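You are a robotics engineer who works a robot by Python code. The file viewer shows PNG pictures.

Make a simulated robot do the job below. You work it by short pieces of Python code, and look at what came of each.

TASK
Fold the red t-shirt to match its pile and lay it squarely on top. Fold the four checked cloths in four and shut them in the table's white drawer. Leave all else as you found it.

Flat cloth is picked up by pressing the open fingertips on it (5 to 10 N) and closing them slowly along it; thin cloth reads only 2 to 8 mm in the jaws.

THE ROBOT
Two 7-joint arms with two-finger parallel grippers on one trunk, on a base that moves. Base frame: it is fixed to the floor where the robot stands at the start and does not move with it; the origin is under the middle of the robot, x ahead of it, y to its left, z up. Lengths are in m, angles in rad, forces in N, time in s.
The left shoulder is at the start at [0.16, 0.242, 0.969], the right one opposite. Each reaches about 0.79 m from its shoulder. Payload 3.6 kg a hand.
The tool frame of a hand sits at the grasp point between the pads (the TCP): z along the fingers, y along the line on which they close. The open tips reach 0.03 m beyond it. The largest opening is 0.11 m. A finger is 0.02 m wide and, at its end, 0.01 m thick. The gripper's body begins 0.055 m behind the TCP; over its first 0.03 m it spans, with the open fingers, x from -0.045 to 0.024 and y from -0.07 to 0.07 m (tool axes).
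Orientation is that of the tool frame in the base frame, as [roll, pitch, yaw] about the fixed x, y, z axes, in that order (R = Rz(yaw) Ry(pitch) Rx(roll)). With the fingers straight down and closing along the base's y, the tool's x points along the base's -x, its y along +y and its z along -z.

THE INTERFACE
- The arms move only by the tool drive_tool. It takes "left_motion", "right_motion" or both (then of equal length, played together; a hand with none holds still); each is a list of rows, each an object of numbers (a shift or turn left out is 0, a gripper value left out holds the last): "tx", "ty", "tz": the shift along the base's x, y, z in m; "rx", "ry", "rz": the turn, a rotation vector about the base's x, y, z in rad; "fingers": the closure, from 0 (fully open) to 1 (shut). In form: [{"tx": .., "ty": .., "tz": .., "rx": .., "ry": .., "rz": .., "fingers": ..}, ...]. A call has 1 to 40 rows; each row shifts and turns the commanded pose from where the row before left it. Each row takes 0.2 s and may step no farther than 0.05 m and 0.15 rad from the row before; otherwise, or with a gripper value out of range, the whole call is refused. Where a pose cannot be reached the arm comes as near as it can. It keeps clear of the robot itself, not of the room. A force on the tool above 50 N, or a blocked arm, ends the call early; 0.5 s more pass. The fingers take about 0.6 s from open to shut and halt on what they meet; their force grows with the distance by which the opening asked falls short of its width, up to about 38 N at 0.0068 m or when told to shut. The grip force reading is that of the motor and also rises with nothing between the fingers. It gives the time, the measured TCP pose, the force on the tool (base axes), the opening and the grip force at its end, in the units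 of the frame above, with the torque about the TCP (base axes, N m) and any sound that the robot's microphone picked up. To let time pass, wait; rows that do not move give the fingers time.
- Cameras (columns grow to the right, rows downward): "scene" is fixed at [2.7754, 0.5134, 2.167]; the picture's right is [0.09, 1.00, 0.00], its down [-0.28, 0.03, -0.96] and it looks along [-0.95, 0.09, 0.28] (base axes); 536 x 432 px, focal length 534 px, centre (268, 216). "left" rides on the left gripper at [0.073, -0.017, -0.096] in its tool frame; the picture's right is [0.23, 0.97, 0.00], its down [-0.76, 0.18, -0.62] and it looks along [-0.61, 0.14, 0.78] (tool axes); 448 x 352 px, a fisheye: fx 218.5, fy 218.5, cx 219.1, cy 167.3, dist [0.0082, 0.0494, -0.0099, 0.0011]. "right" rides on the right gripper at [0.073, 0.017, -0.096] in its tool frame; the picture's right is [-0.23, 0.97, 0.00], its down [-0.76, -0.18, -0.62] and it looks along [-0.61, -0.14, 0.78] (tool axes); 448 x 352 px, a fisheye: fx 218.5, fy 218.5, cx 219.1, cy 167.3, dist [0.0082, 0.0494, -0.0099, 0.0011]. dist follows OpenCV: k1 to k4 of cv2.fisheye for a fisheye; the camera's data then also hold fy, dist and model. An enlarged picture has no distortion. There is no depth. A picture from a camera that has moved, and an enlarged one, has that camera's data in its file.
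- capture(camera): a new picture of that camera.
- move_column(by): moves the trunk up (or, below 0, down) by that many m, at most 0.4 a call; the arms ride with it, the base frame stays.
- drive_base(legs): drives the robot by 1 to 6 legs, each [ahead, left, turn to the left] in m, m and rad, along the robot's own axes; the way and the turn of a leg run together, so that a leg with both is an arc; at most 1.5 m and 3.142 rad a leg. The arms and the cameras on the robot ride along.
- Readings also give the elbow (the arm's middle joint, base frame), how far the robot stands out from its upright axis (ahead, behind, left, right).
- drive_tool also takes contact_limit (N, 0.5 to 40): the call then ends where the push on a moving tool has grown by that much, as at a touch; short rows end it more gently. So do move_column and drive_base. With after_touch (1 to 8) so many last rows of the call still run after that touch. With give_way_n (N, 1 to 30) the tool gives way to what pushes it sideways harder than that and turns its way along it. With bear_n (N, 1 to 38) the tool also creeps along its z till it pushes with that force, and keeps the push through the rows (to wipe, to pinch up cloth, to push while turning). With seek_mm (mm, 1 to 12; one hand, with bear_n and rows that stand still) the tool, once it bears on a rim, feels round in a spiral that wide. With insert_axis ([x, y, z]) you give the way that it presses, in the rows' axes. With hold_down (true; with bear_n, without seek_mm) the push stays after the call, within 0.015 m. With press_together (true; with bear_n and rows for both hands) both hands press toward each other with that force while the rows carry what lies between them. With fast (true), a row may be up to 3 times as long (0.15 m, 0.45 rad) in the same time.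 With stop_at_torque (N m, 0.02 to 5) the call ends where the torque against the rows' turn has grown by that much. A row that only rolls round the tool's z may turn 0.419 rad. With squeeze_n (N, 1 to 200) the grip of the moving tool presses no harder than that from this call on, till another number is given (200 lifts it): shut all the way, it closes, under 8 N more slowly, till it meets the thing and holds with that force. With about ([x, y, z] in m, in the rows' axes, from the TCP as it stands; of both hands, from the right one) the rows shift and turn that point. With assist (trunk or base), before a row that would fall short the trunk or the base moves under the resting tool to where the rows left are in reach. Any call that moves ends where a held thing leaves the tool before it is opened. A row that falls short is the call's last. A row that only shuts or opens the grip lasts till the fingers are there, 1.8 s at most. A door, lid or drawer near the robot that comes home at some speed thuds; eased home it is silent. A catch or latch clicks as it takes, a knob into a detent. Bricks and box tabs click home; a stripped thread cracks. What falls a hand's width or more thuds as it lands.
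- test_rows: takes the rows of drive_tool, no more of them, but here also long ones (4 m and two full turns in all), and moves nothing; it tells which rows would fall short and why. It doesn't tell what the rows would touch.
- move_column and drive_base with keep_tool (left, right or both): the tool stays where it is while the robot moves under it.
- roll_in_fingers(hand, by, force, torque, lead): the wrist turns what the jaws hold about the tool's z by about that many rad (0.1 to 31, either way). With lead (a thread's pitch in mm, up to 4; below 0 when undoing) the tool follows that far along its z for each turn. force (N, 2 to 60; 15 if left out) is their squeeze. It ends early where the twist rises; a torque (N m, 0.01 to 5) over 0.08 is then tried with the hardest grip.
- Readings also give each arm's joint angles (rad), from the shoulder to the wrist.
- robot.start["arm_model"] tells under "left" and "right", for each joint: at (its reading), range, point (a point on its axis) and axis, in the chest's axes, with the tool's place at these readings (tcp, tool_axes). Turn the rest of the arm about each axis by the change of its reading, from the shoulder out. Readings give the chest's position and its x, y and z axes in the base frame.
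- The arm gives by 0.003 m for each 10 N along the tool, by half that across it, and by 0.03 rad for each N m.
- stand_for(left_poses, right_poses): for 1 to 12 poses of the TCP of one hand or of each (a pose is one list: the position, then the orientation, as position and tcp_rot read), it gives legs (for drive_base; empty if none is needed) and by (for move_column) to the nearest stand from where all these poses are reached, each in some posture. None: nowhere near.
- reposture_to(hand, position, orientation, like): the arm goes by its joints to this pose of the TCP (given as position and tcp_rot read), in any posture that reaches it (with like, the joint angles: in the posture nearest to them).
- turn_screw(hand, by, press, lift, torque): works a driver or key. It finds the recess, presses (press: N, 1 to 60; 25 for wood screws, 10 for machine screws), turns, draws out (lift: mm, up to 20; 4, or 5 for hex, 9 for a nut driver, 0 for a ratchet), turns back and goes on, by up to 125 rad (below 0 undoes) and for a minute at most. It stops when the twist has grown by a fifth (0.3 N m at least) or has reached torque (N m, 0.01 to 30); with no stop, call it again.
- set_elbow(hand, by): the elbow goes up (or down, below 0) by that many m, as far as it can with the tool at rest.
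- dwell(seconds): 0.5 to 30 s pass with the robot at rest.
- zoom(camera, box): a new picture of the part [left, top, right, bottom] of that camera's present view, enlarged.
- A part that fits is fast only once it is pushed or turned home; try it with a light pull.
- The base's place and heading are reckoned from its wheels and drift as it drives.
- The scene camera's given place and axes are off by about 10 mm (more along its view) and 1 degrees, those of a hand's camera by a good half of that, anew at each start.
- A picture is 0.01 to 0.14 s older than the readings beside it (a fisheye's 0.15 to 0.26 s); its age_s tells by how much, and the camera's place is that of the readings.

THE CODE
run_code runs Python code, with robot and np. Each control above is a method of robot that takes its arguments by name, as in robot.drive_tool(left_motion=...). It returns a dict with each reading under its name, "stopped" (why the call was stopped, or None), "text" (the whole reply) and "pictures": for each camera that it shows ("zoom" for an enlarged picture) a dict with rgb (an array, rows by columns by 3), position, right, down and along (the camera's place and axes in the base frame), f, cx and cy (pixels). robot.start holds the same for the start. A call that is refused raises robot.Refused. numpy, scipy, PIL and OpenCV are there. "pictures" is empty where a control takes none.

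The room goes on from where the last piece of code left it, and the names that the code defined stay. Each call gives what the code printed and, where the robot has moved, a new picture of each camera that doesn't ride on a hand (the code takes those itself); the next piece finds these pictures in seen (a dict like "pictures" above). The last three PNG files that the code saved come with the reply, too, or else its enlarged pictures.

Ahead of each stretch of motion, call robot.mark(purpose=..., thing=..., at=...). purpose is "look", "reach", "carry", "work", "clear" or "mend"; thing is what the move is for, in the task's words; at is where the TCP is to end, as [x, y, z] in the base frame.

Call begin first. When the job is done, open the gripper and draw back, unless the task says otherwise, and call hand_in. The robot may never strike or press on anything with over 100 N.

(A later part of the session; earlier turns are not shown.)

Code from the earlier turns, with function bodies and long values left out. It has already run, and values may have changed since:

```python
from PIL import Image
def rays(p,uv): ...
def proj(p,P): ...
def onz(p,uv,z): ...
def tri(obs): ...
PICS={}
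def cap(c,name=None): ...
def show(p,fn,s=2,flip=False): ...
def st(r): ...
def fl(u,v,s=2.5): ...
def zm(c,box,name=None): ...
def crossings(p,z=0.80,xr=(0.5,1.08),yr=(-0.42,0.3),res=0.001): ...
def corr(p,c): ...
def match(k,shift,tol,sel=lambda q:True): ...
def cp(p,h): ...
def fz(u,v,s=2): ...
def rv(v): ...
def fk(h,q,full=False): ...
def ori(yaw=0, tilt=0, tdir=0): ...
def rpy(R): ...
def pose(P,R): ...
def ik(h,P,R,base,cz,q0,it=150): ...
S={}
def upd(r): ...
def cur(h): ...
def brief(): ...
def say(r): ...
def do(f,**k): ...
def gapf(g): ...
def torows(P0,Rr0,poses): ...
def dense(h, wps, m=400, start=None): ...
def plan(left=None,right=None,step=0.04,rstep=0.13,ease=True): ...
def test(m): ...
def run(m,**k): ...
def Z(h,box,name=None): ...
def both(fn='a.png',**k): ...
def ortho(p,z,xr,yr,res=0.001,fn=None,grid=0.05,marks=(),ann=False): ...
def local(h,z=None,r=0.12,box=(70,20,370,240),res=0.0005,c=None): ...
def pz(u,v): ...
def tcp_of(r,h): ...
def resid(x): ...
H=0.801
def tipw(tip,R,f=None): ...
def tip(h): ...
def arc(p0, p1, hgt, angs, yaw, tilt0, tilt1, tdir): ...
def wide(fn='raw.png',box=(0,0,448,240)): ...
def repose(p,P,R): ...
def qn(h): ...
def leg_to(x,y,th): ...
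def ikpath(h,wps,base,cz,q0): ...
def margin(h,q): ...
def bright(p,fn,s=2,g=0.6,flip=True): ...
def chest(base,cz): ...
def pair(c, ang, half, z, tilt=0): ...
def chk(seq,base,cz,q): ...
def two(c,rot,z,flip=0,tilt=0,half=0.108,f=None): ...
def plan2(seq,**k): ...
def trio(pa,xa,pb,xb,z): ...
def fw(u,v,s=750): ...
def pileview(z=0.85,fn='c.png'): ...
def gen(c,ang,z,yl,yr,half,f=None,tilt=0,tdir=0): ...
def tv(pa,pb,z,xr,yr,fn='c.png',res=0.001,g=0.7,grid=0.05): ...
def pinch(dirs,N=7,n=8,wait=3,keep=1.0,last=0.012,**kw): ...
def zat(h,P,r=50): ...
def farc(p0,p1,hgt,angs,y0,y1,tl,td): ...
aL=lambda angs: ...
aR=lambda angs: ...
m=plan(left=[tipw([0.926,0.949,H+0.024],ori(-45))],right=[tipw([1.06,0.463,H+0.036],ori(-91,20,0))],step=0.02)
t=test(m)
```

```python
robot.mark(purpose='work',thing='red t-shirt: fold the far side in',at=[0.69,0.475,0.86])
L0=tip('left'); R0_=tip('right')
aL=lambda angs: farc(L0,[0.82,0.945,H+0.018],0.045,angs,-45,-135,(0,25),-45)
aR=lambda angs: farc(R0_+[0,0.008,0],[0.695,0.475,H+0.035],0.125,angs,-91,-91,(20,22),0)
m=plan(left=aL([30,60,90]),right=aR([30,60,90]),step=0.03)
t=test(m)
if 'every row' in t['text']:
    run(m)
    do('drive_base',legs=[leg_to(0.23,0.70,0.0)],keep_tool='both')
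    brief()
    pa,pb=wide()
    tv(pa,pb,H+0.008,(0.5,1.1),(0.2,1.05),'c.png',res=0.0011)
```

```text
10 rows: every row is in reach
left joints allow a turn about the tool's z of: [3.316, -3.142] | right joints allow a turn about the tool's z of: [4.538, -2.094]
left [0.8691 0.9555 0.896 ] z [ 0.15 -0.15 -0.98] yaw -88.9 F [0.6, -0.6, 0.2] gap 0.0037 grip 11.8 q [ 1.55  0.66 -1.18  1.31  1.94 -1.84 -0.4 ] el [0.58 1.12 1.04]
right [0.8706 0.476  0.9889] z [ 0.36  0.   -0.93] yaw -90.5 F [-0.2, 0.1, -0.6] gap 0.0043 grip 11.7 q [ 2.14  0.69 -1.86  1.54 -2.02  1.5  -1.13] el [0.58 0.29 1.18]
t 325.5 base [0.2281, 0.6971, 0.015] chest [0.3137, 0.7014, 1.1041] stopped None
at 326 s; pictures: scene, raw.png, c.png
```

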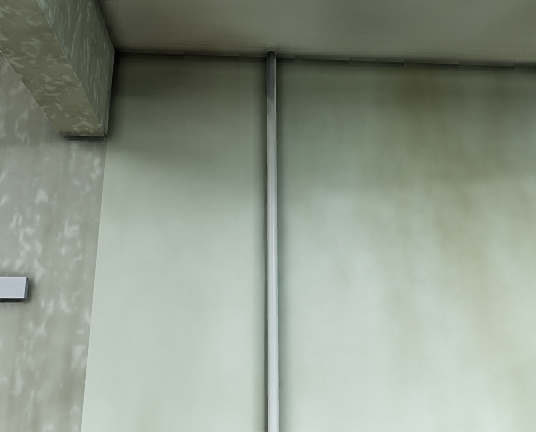

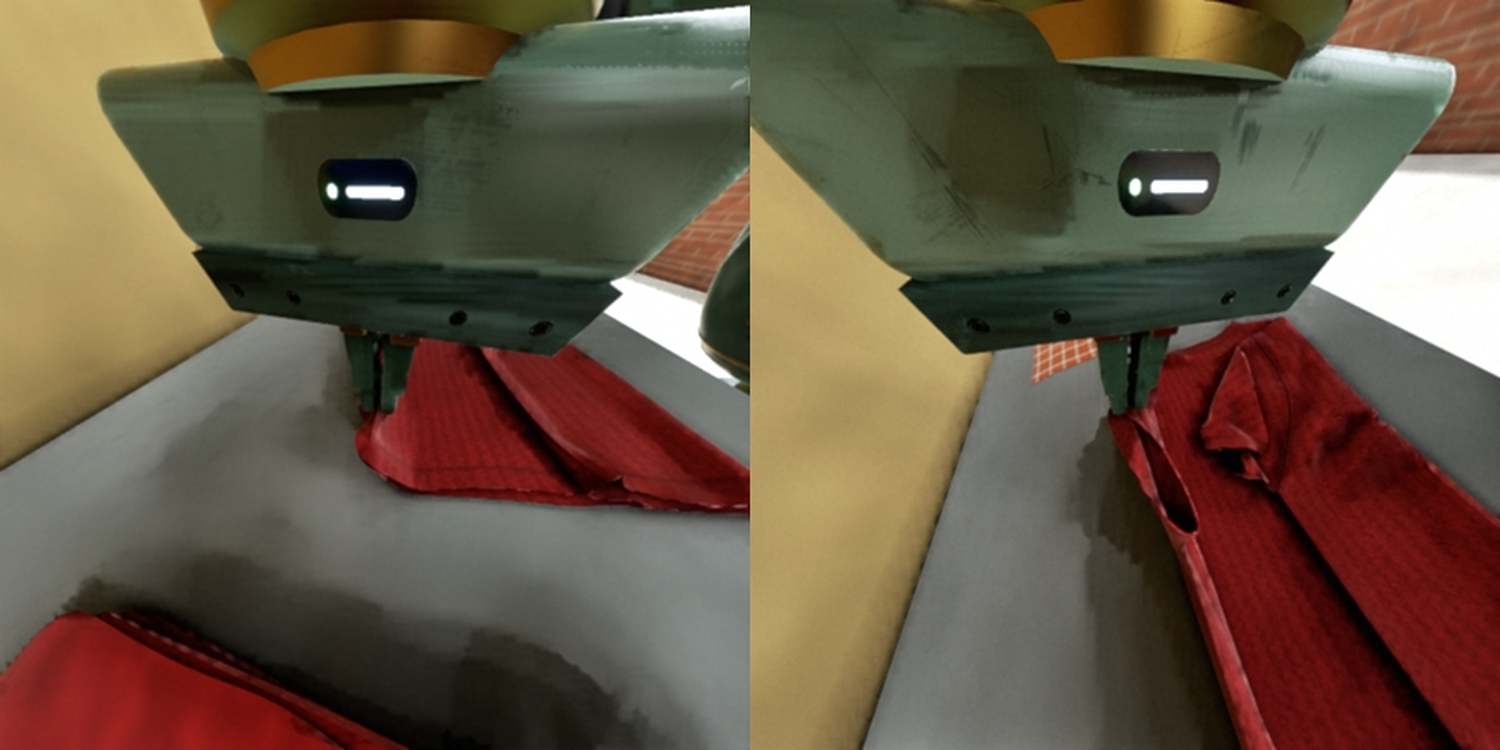

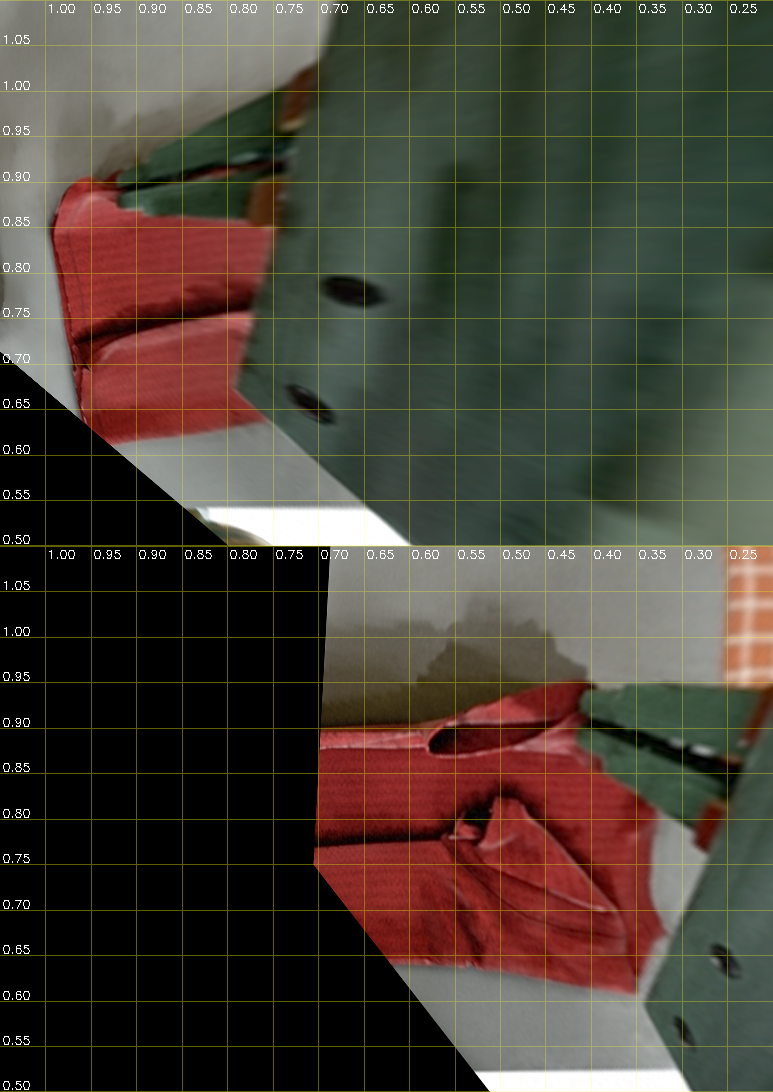

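```python
aL=lambda angs: farc([0.912,0.953,L0[2]],[0.838,0.953,H+0.018],0.045,angs,-45,-135,(0,25),-45)
aR=lambda angs: farc([1.037,0.477,R0_[2]],[0.722,0.478,H+0.04],0.125,angs,-91,-91,(20,22),0)
m=plan(left=aL([120,150,180]),right=aR([120,150,180]),step=0.03)
t=test(m)
if 'every row' in t['text']:
    run(m)
    brief()
    both('a.png',z=H+0.01,r=0.2,res=0.0006,box=(0,0,448,240))
```

```text
9 rows: every row is in reach
left joints allow a turn about the tool's z of: [1.745, -4.363] | right joints allow a turn about the tool's z of: [4.014, -2.793]
left [0.8296 0.9623 0.8467] z [ 0.3  -0.3  -0.91] yaw -135.0 F [0.9, -0.2, 0.6] gap 0.0037 grip 11.8 q [ 1.23  0.86 -1.    1.62  1.72 -1.51 -1.3 ] el [0.52 1.16 0.99]
right [0.7106 0.4782 0.8691] z [ 0.37 -0.   -0.93] yaw -91.2 F [0.7, -0.1, -0.5] gap 0.0043 grip 12.0 q [ 1.98  0.96 -1.98  2.26 -2.47  1.45 -0.56] el [0.54 0.22 1.12]
t 328.4 base [0.2282, 0.6971, 0.015] chest [0.3136, 0.7017, 1.1041] stopped None
at 328 s; pictures: scene, a.png, raw.png
```

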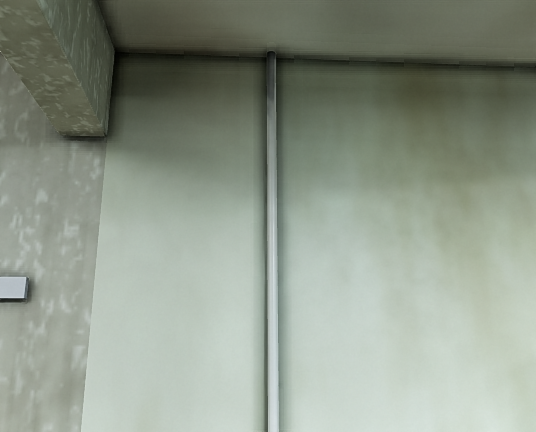

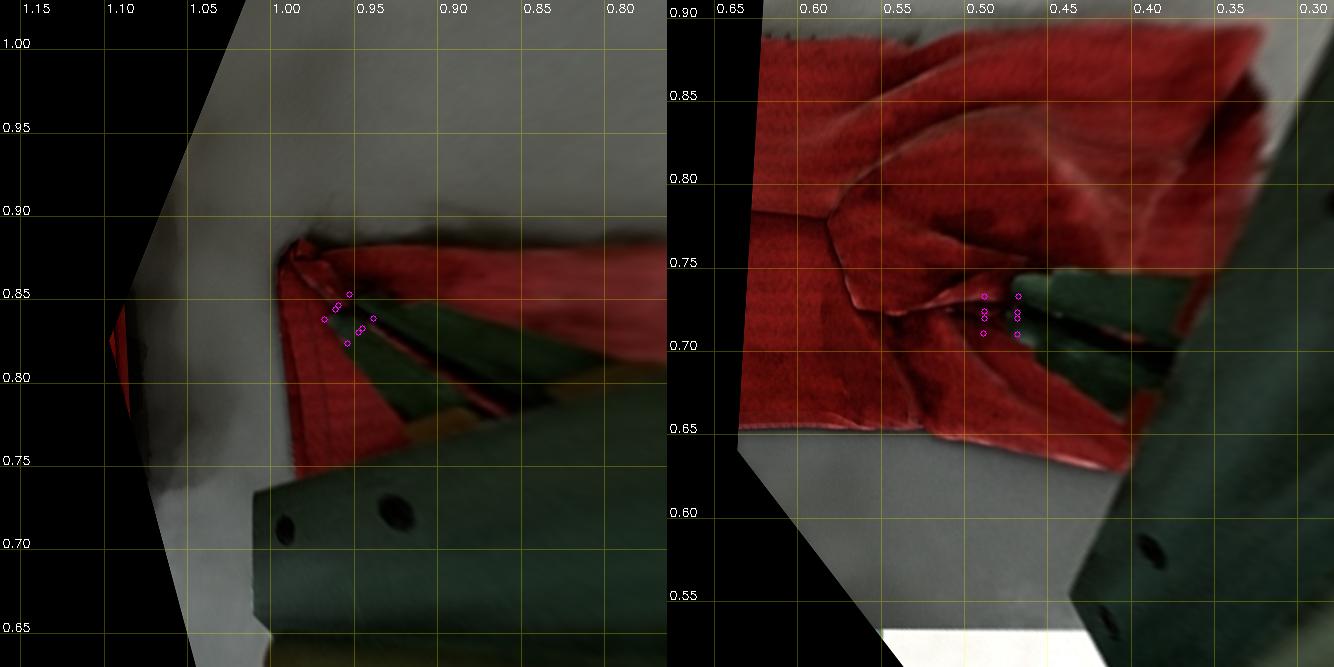

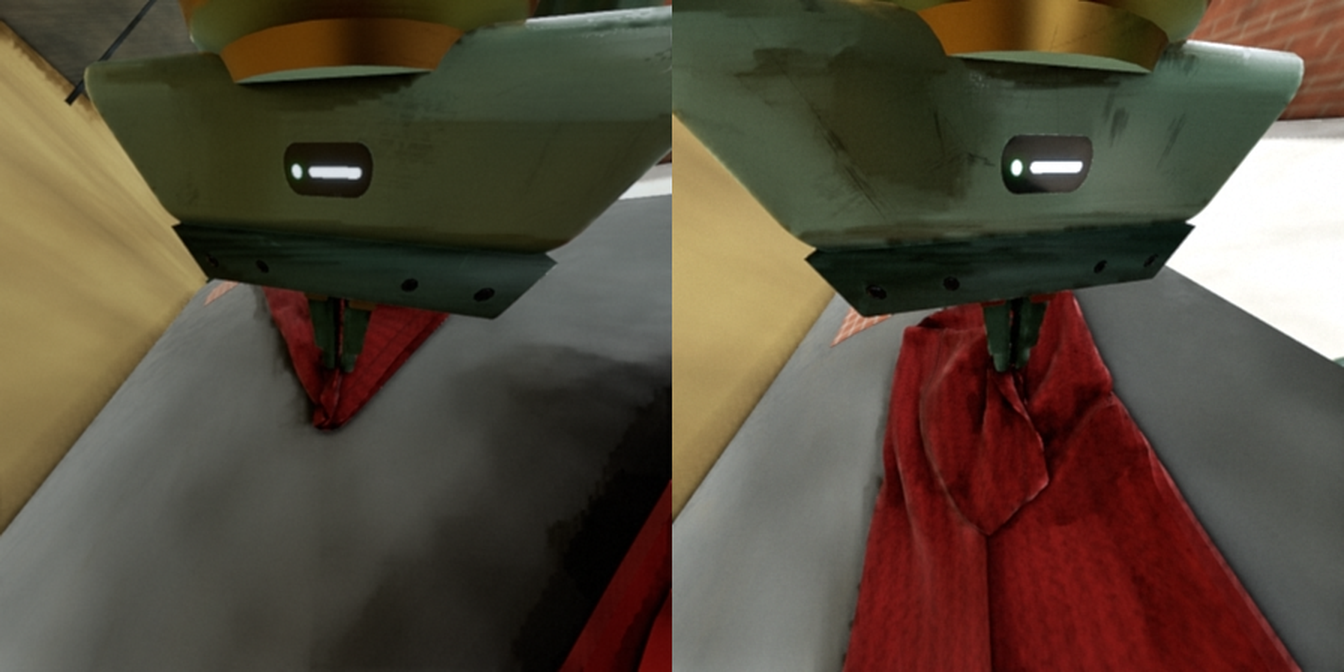

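```python
print([(k,np.round(v['position'],2).tolist()) for k,v in PICS.items()])
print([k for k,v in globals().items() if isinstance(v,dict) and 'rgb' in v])
import os; print(os.listdir('.'))
```

```text
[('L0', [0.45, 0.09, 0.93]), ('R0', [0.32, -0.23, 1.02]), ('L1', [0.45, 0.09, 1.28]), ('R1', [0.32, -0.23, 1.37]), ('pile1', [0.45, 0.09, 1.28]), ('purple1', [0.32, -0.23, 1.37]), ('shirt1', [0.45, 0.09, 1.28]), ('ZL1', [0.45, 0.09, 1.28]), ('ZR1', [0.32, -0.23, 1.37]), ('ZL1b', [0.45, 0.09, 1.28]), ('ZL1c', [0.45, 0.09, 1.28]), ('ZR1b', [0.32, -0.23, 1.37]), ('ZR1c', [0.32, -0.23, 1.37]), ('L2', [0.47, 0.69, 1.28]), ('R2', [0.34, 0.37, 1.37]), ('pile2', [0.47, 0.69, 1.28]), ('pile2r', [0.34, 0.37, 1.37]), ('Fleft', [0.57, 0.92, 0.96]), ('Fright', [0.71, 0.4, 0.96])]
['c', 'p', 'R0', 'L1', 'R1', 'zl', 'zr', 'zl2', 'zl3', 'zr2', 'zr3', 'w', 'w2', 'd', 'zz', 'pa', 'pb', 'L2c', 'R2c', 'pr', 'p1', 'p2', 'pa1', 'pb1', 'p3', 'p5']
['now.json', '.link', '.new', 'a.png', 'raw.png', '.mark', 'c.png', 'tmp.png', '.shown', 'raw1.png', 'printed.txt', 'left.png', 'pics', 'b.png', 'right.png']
at 328 s; pictures: none, as the robot has not moved
```

```python
a=ortho(cp(PICS['L2'],'left'),H+0.003,(0.4,1.2),(0.2,1.45),0.0011,None,0.05,ann=True)
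Image.fromarray(a).save('a.png')
a=ortho(cp(PICS['R2'],'right'),H+0.003,(0.4,1.2),(0.2,1.45),0.0011,None,0.05,ann=True)
Image.fromarray(a).save('b.png')
a=ortho(cp(PICS['shirt1'],'left'),H+0.003,(0.4,1.2),(0.2,1.45),0.0011,None,0.05,ann=True)
Image.fromarray(a).save('c.png')
```

```text
at 328 s; pictures: a.png, b.png, c.png
```

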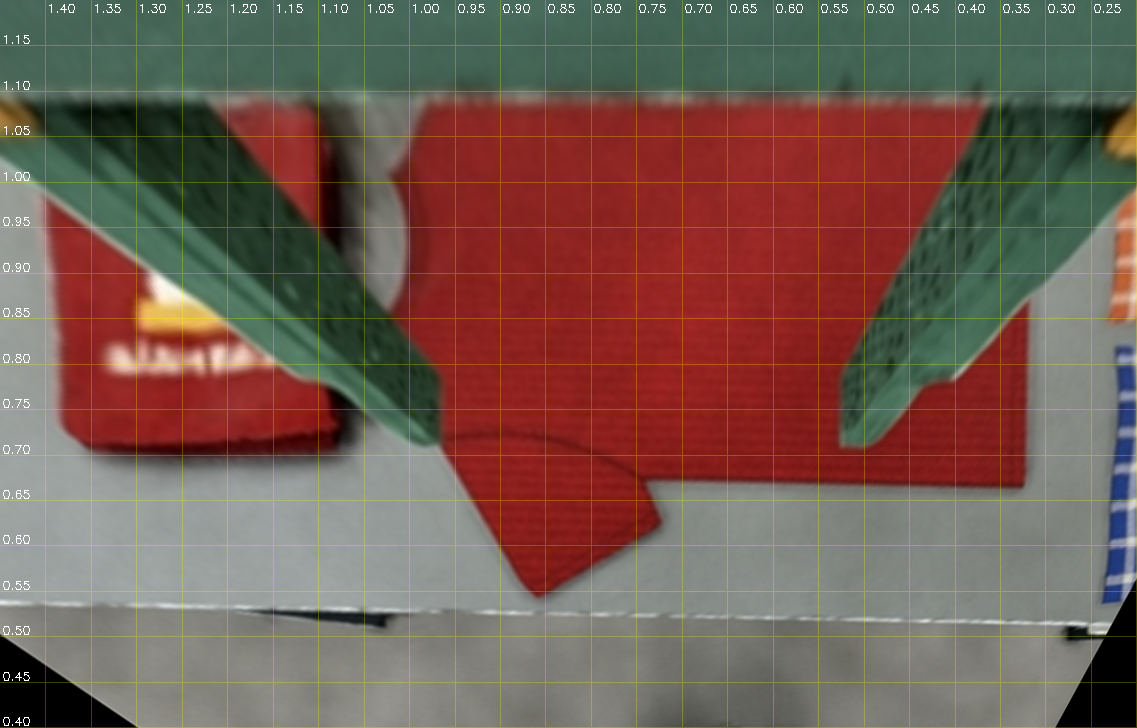

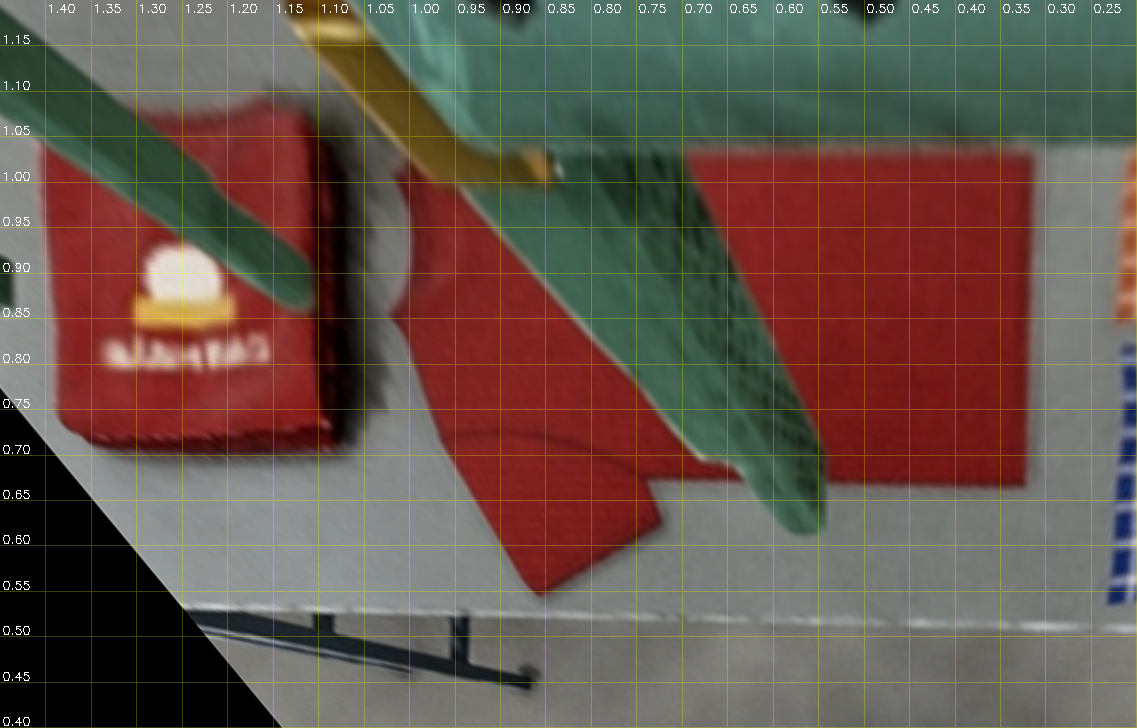

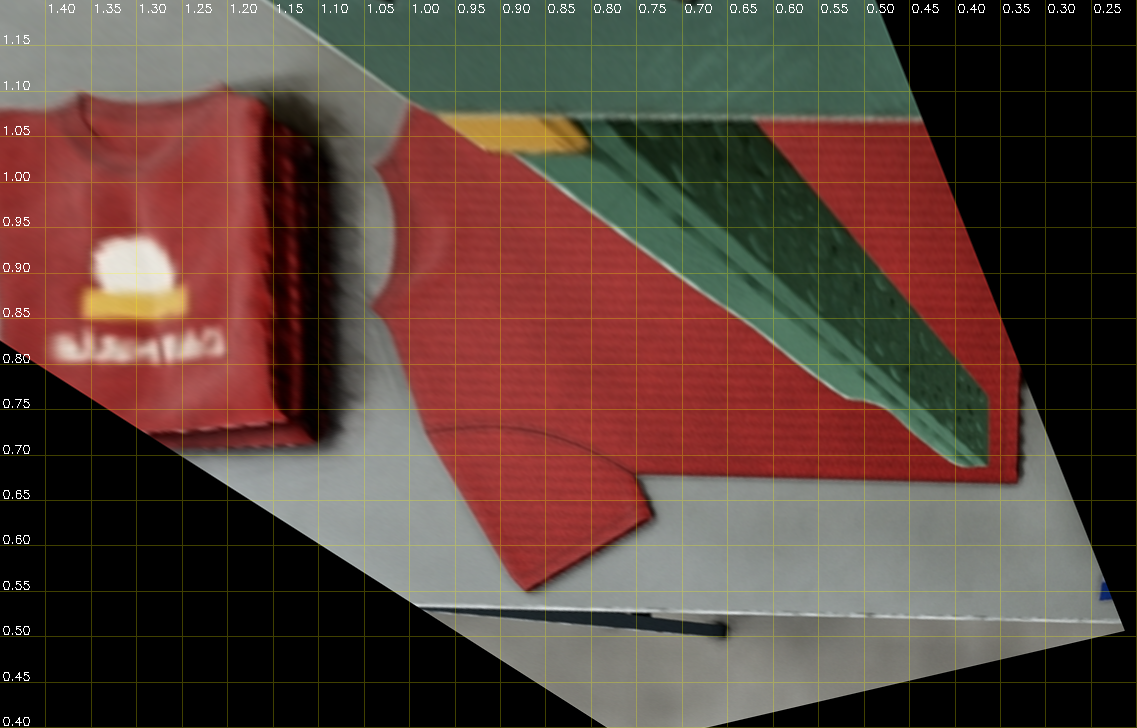

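```python
m=plan(right=[tipw([0.775,0.482,H+0.095],ori(-91,22,0)),tipw([0.83,0.487,H+0.125],ori(-91,22,0)),tipw([0.79,0.492,H+0.085],ori(-91,22,0)),tipw([0.765,0.494,H+0.04],ori(-91,24,0))],step=0.03)
t=test(m)
if 'every row' in t['text']:
    run(m)
    brief()
    both('a.png',z=H+0.01,r=0.2,res=0.0006,box=(0,0,448,240))
```

```text
10 rows: every row is in reach
right joints allow a turn about the tool's z of: [4.014, -2.793]
left [0.8296 0.9624 0.8467] z [ 0.3  -0.3  -0.91] yaw -134.7 F [0.9, -0.4, 0.6] gap 0.0037 grip 11.6 q [ 1.23  0.86 -1.    1.62  1.72 -1.51 -1.29] el [0.52 1.16 0.99]
right [0.7524 0.4935 0.8686] z [ 0.41  0.   -0.91] yaw -91.2 F [0.4, -0.3, 0.1] gap 0.0043 grip 12.2 q [ 1.96  0.87 -1.96  2.11 -2.45  1.39 -0.56] el [0.56 0.24 1.12]
t 331.1 base [0.2282, 0.6971, 0.015] chest [0.3135, 0.7016, 1.1042] stopped None
at 331 s; pictures: scene, a.png, raw.png
```

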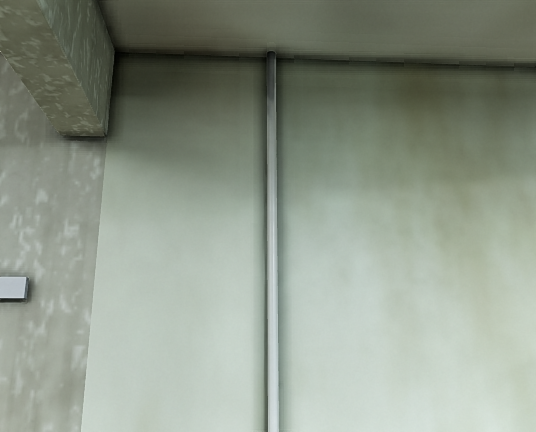

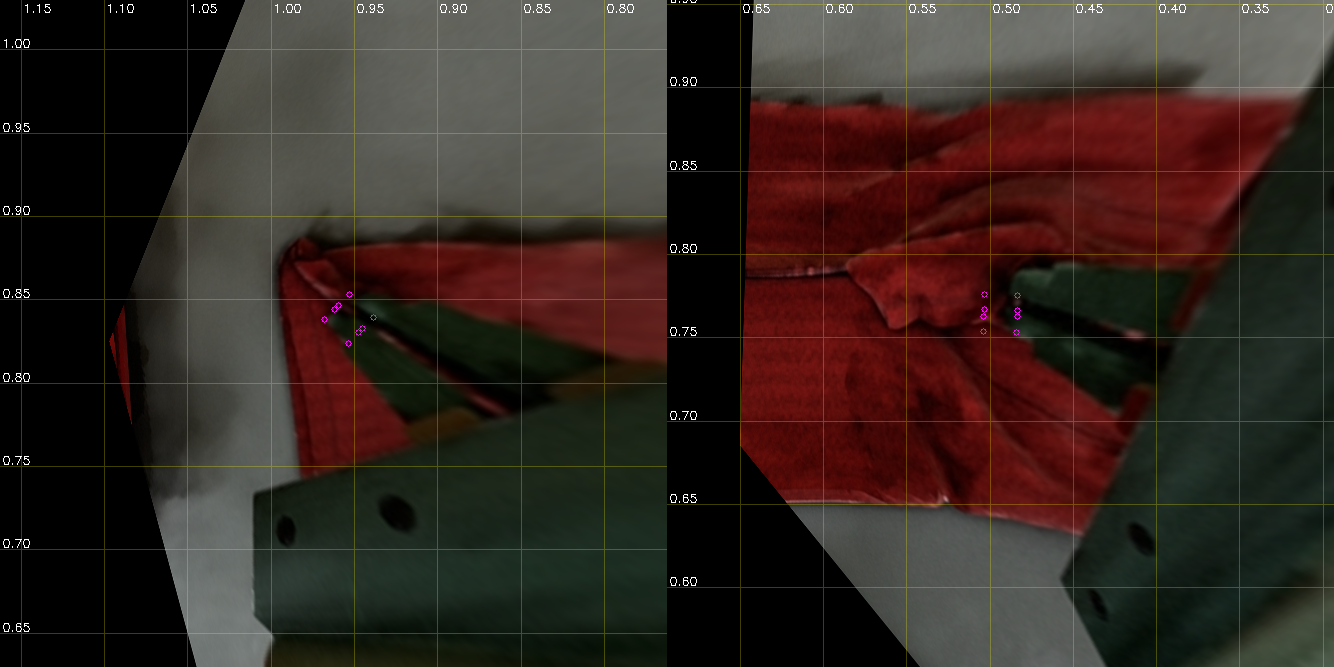

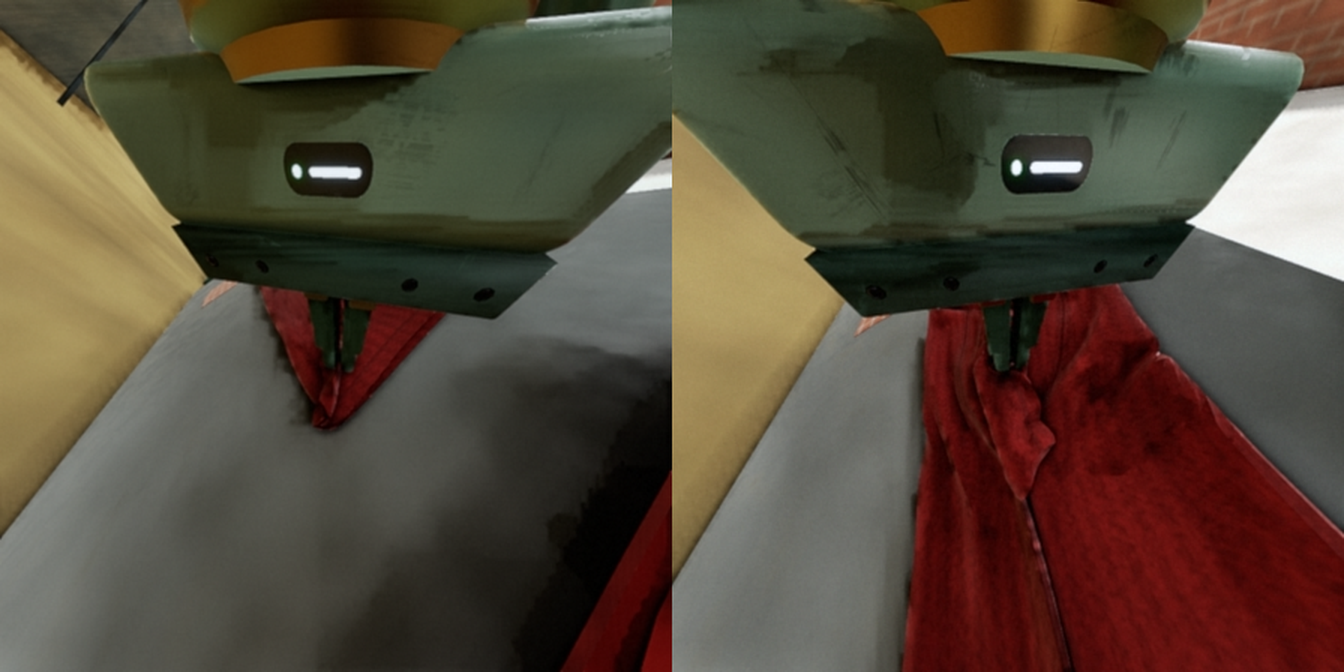

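```python
Lt=tip('left'); RL=cur('left')[1]; RR=ori(-91,26,0); g=gapf(0.03)
m=plan(right=[tipw([0.74,0.487,H+0.036],RR)],step=0.02); run(m)
robot.mark(purpose='clear',thing='red t-shirt, far flap',at=[0.80,0.50,1.0])
Rt=tip('right')
m=plan(left=[tipw(Lt+[-0.003,0.003,0.002],RL,g),tipw(Lt+[-0.02,0.015,0.002],RL,g),tipw(Lt+[-0.05,0.035,0.008],RL,g),tipw(Lt+[-0.08,0.03,0.07],ori(-125,15,-45),g),tipw([0.70,0.90,H+0.17],ori(-100),gapf(0.04))],
       right=[tipw(Rt+[-0.004,0,0.0],RR,g),tipw(Rt+[-0.025,0.003,-0.003],RR,g),tipw(Rt+[-0.05,0.005,0.004],ori(-91,22,0),g),tipw(Rt+[-0.03,0.0,0.07],ori(-91,10,0),g),tipw([0.80,0.44,H+0.17],ori(-91),gapf(0.04))],step=0.03)
t=test(m)
if 'every row' in t['text']:
    run(m); brief()
    pa,pb=wide()
    tv(pa,pb,H+0.012,(0.52,1.0),(0.25,1.05),'c.png',res=0.0009)
```

```text
right joints allow a turn about the tool's z of: [3.84, -2.967]
12 rows: every row is in reach
left joints allow a turn about the tool's z of: [3.665, -3.491] | right joints allow a turn about the tool's z of: [4.538, -1.571]
left [0.6992 0.9001 1.0006] z [ 0.  0. -1.] yaw -100.1 F [0.2, 0.0, 0.3] gap 0.0406 grip 0.1 q [ 1.93  0.8  -1.42  1.96  2.51 -2.19  0.2 ] el [0.56 1.15 1.13]
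right [0.8004 0.4409 1.0008] z [ 0. -0. -1.] yaw -90.7 F [0.3, -0.6, -1.1] gap 0.0403 grip 0.0 q [ 2.24  0.74 -1.94  1.52 -1.83  1.84 -1.42] el [0.56 0.27 1.2 ]
t 335.1 base [0.2282, 0.6972, 0.015] chest [0.3135, 0.7016, 1.1043] stopped None
at 335 s; pictures: scene, raw.png, c.png
```

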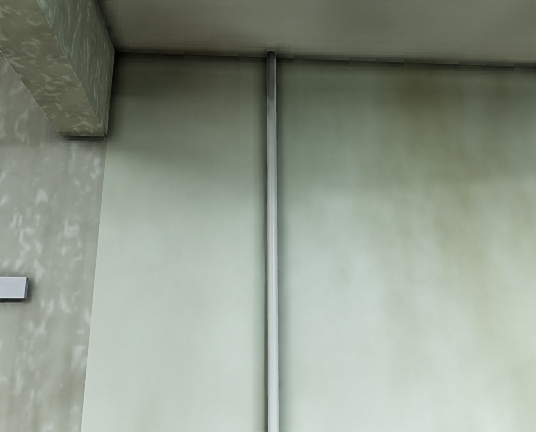

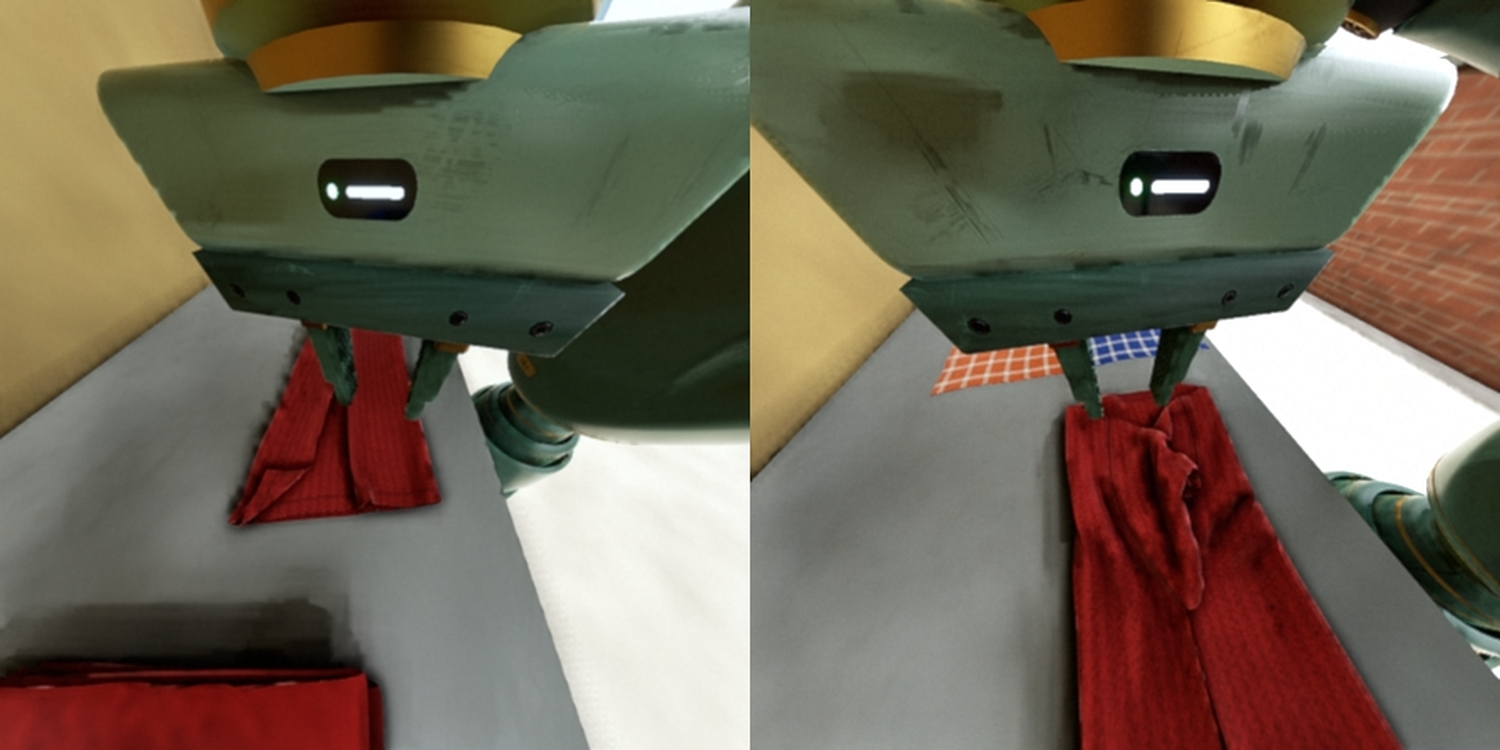

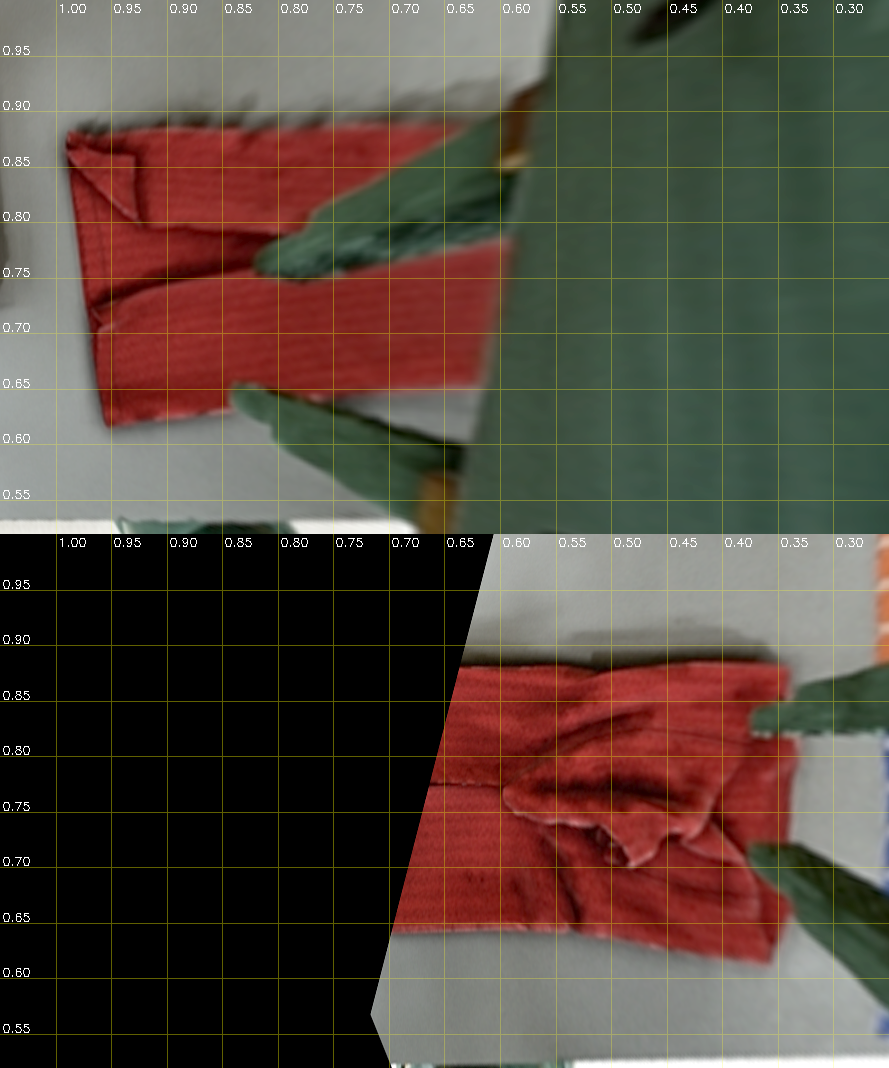

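```python
def hf(cl,cr,z,flip=0,tilt=0,f=None,rot=0):
    yl=-45+90*flip+rot; yr=-135-90*flip+rot
    return (tipw([*cl,z],ori(yl,tilt,-45+rot),f),tipw([*cr,z],ori(yr,tilt,-135+rot),f))
q={h:np.array(S[h+'_joint angles']) for h in('left','right')}
for b0,b1 in [((0.25,0.22,0.4),(0.25,0.72,0.4)),((0.27,0.2,0.55),(0.27,0.7,0.55))]:
    print(b0)
    q1=chk([hf((0.62,0.5),(0.87,0.3),0.95),hf((0.64,0.385),(0.857,0.37),0.81),hf((0.64,0.42),(0.857,0.42),0.92,0.3)],b0,1.104,q)
    q2=chk([hf((0.64,0.9),(0.857,0.9),0.92,0.6),hf((0.643,0.907),(0.855,0.94),0.83,1,25),hf((0.643,0.92),(0.855,0.95),0.81,1,10),hf((0.643,0.92),(0.855,0.95),1.2,1,10)],b1,1.104,q1)
    q3=chk([hf((0.7,1.31),(0.7,1.10),1.2,1,0,None,-60),hf((0.75,1.31),(0.75,1.10),1.1,1,0,None,-90),hf((1.0,1.32),(1.0,1.11),0.86,1,0,None,-90)],(0.3,1.2,0),1.104,q2)
```

```text
(0.25, 0.22, 0.4)
   left [(0.0, 0.45), (0.0, 0.64), (0.0, 0.56)] [ 2.01  0.34 -1.65  1.91  2.31 -1.81  1.4 ]
   right [(0.0, 0.75), (0.0, 0.66), (0.0, 0.48)] [ 1.97  0.08 -1.77  0.89 -1.91  1.85  0.29]
   left [(0.0, 0.55), (0.0, 0.35), (0.0, 0.51), (0.026, 0.02)] [ 2.4   0.34 -1.33  1.56  2.84 -2.18  2.53]
   right [(0.0, 0.56), (0.063, 0.02), (0.02, 0.08), (0.089, 0.14)] [ 2.46 -0.25 -2.43  0.29 -1.47  2.56  0.61]
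   left [(0.081, 0.02), (0.006, 0.02), (0.005, 0.16)] [ 1.78 -0.11 -1.56  0.19  2.14 -1.86  0.11]
   right [(0.0, 0.02), (0.0, 0.15), (0.01, 0.16)] [ 1.84 -0.18 -2.33  0.19 -1.34  1.75  2.14]
(0.27, 0.2, 0.55)
   left [(0.0, 0.46), (0.0, 0.53), (0.0, 0.55)] [ 1.99  0.22 -1.63  1.84  2.31 -1.82  1.31]
   right [(0.0, 0.74), (0.0, 0.75), (0.0, 0.74)] [ 1.99  0.33 -1.76  1.21 -1.94  1.84  0.51]
   left [(0.0, 0.54), (0.0, 0.42), (0.0, 0.58), (0.023, 0.02)] [ 2.36  0.22 -1.26  1.48  2.84 -2.23  2.47]
   right [(0.0, 0.81), (0.028, 0.16), (0.011, 0.02), (0.055, 0.02)] [ 2.43 -0.18 -2.55  0.23 -1.68  2.84  0.39]
   left [(0.081, 0.02), (0.006, 0.02), (0.005, 0.16)] [ 1.78 -0.11 -1.56  0.19  2.14 -1.86  0.11]
   right [(0.0, 0.02), (0.0, 0.15), (0.01, 0.16)] [ 1.84 -0.18 -2.33  0.19 -1.34  1.75  2.14]
at 335 s; pictures: none, as the robot has not moved
```

```python
for b0,dy in [((0.28,0.28,0.5),0.5),((0.28,0.30,0.42),0.5),((0.26,0.26,0.55),0.54)]:
    print(b0); b1=(b0[0],b0[1]+dy,b0[2])
    q1=chk([hf((0.62,0.5),(0.87,0.3),0.95),hf((0.64,0.385),(0.857,0.37),0.81),hf((0.64,0.40),(0.857,0.40),0.92,0.3)],b0,1.104,q)
    q2=chk([hf((0.64,0.9),(0.857,0.9),0.92,0.6),hf((0.643,0.907),(0.855,0.94),0.83,1,25),hf((0.643,0.92),(0.855,0.95),0.81,1,10)],b1,1.104,q1)
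```

```text
(0.28, 0.28, 0.5)
   left [(0.0, 0.46), (0.0, 0.37), (0.0, 0.42)] [ 2.05  0.02 -1.65  1.83  2.32 -1.74  1.51]
   right [(0.0, 0.72), (0.0, 0.72), (0.0, 0.81)] [ 2.03  0.59 -1.76  1.57 -1.96  1.82  0.57]
   left [(0.0, 0.41), (0.0, 0.36), (0.0, 0.5)] [ 1.95  0.12 -1.94  1.98  1.8  -1.23  2.5 ]
   right [(0.0, 0.85), (0.0, 0.47), (0.0, 0.7)] [ 1.77  0.29 -1.77  1.13 -2.01  1.84  1.52]
(0.28, 0.3, 0.42)
   left [(0.0, 0.44), (0.0, 0.4), (0.0, 0.45)] [ 2.06  0.05 -1.66  1.88  2.31 -1.71  1.59]
   right [(0.0, 0.73), (0.0, 0.73), (0.0, 0.82)] [ 2.02  0.51 -1.75  1.52 -1.96  1.82  0.52]
   left [(0.0, 0.44), (0.0, 0.25), (0.0, 0.38)] [ 1.97  0.14 -1.96  2.03  1.77 -1.22  2.62]
   right [(0.0, 0.86), (0.0, 0.36), (0.0, 0.61)] [ 1.78  0.21 -1.78  1.07 -2.    1.84  1.47]
(0.26, 0.26, 0.55)
   left [(0.0, 0.46), (0.0, 0.34), (0.0, 0.39)] [ 2.02 -0.01 -1.64  1.72  2.32 -1.78  1.4 ]
   right [(0.0, 0.7), (0.0, 0.72), (0.0, 0.79)] [ 2.03  0.59 -1.78  1.48 -1.96  1.82  0.53]
   left [(0.0, 0.27), (0.0, 0.47), (0.0, 0.37)] [ 1.95 -0.03 -1.93  1.82  1.87 -1.21  2.41]
   right [(0.0, 0.82), (0.0, 0.64), (0.0, 0.8)] [ 1.78  0.44 -1.77  1.2  -2.01  1.83  1.51]
at 335 s; pictures: none, as the robot has not moved
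```

```python
robot.mark(purpose='reach',thing='red t-shirt, shoulder corners',at=[0.857,0.37,0.84])
do('drive_base',legs=[leg_to(0.27,0.27,0.52)])
pa0,pb0=wide('raw1.png')
s=hf((0.642,0.388),(0.857,0.372),H+0.055,f=gapf(0.045))
m=plan(left=[s[0]],right=[s[1]])
t=test(m)
if 'every row' in t['text']:
    run(m); brief()
    both('a.png',z=H+0.01,r=0.12)
```

```text
11 rows: every row is in reach
left joints allow a turn about the tool's z of: [4.538, -2.793] | right joints allow a turn about the tool's z of: [3.316, -3.142]
left [0.6415 0.3872 0.886 ] z [ 0.  0. -1.] yaw -45.1 F [-0.1, 0.2, 0.4] gap 0.0437 grip 0.1 q [ 1.81 -0.08 -1.65  1.71  2.12 -1.8   1.04] el [0.53 0.65 1.1 ]
right [0.8571 0.3716 0.8858] z [-0. -0. -1.] yaw -135.2 F [0.4, -0.1, -0.6] gap 0.0434 grip 0.0 q [ 1.92  0.71 -1.81  1.62 -2.    1.68  0.13] el [0.79 0.1  1.12]
t 341.0 base [0.2644, 0.2836, 0.524] chest [0.3374, 0.3229, 1.1043] stopped None
at 341 s; pictures: scene, raw1.png, a.png, raw.png
```

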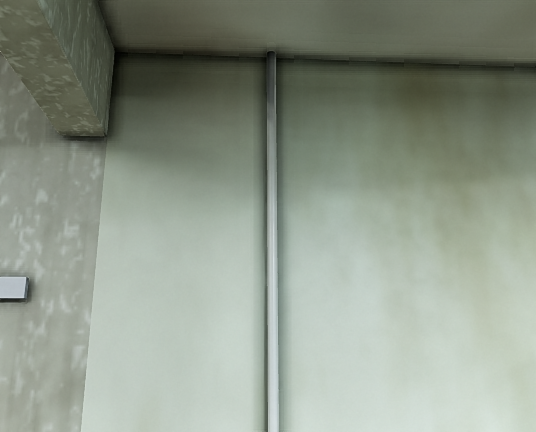

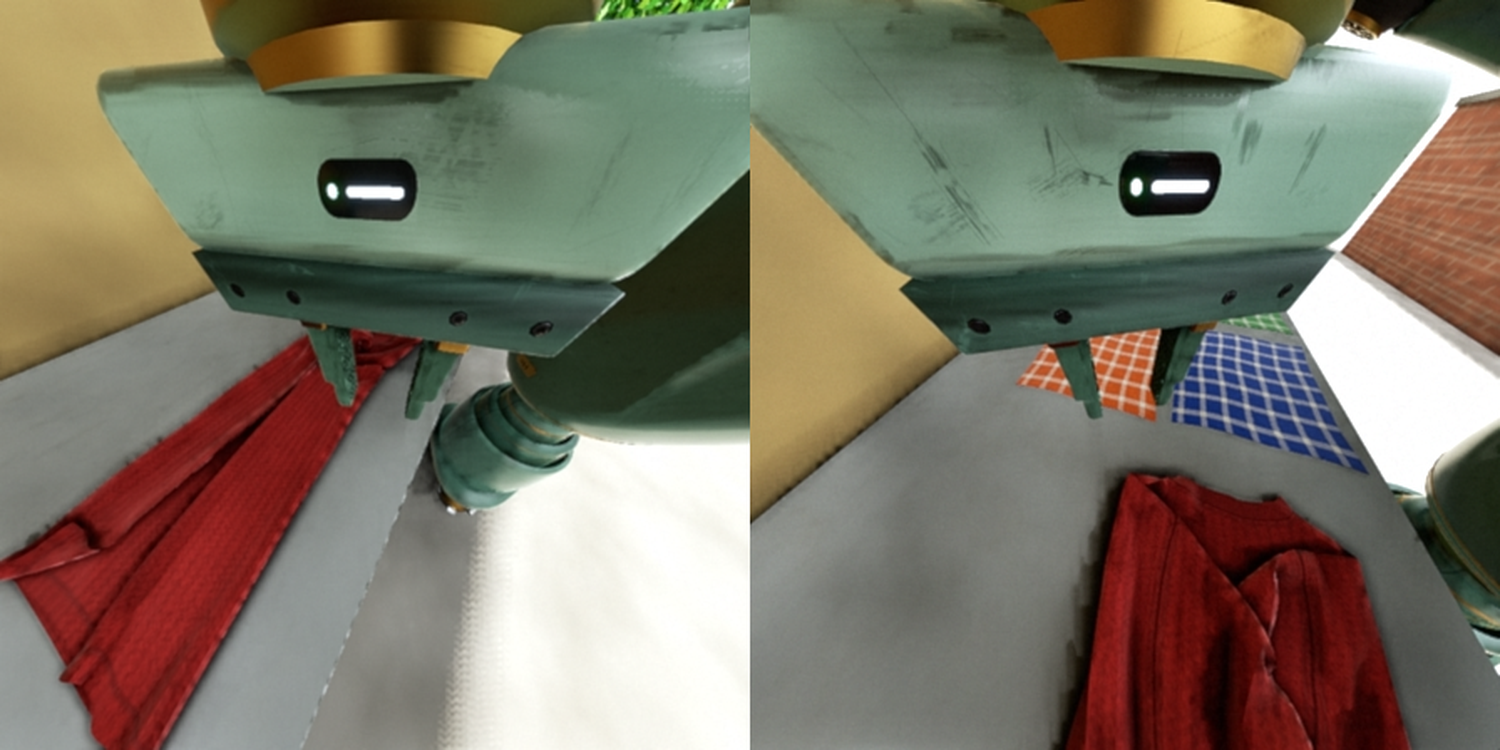

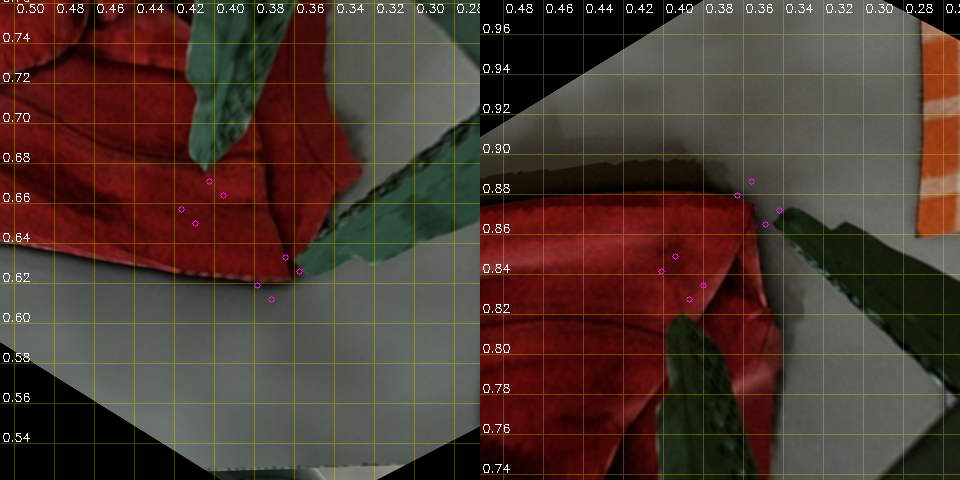

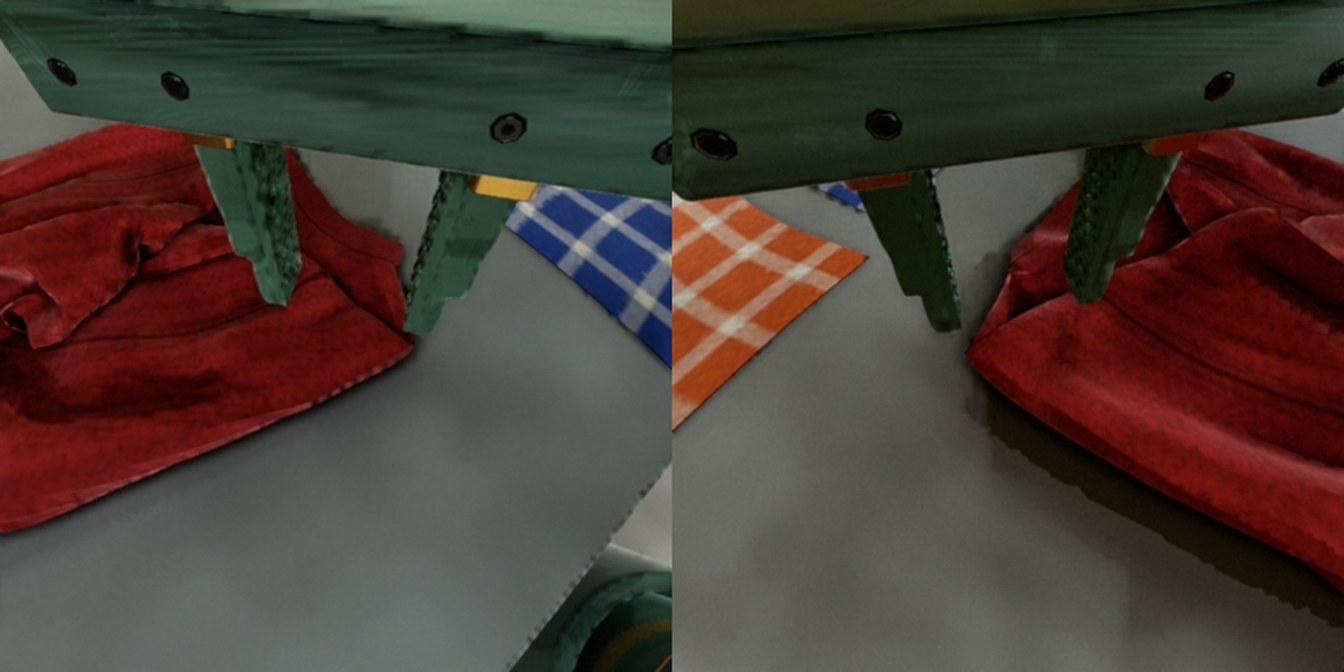

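```python
s=hf((0.647,0.386),(0.853,0.382),H+0.013,f=gapf(0.045))
run(plan(left=[s[0]],right=[s[1]],step=0.025))
pinch({'left':None,'right':None},N=7)
brief()
if min(S['left_finger_gap'],S['right_finger_gap'])>0.0025:
    robot.mark(purpose='work',thing='red t-shirt: fold it in half',at=[0.855,0.95,0.86])
    seq=[hf((0.647,0.386),(0.853,0.382),H+0.03),hf((0.645,0.392),(0.856,0.39),H+0.085,0.1)]
    m=plan2(seq,step=0.03); t=test(m)
    if 'every row' in t['text']:
        run(m); brief()
        pa,pb=wide()
```

```text
left joints allow a turn about the tool's z of: [4.363, -2.618] | right joints allow a turn about the tool's z of: [3.142, -3.142]
left joints allow a turn about the tool's z of: [4.363, -2.618] | right joints allow a turn about the tool's z of: [3.142, -3.142]
left [0.647  0.3863 0.8372] z [ 0.  0. -1.] yaw -44.9 F [0.3, 0.1, 7.1] gap 0.0022 grip 37.9 q [ 1.7  -0.09 -1.71  1.66  2.   -1.75  0.99] el [0.52 0.65 1.06]
right [0.8521 0.3828 0.839 ] z [ 0.  0. -1.] yaw -134.8 F [-0.4, 0.3, 6.9] gap 0.005 grip 7.5 q [ 1.82  0.67 -1.81  1.58 -2.04  1.59  0.18] el [0.79 0.11 1.1 ]
t 349.7 base [0.2644, 0.2836, 0.524] chest [0.3362, 0.3226, 1.1044] stopped None
at 350 s; pictures: scene
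```

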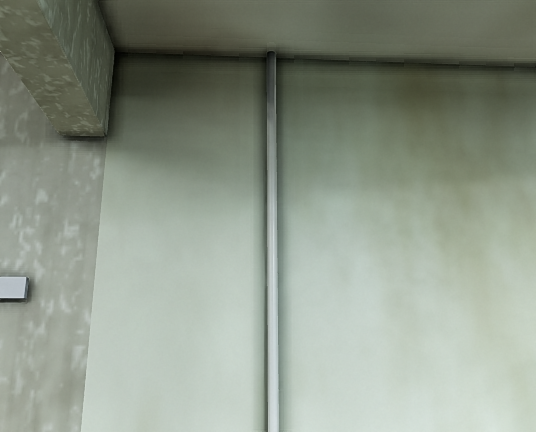

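```python
pa,pb=both('a.png',z=H+0.008,r=0.09)
p=zat('left',tip('left'),r=40); bright(p,'b.png',s=2,g=0.6)
```

```text
at 350 s; pictures: a.png, raw.png, b.png
```

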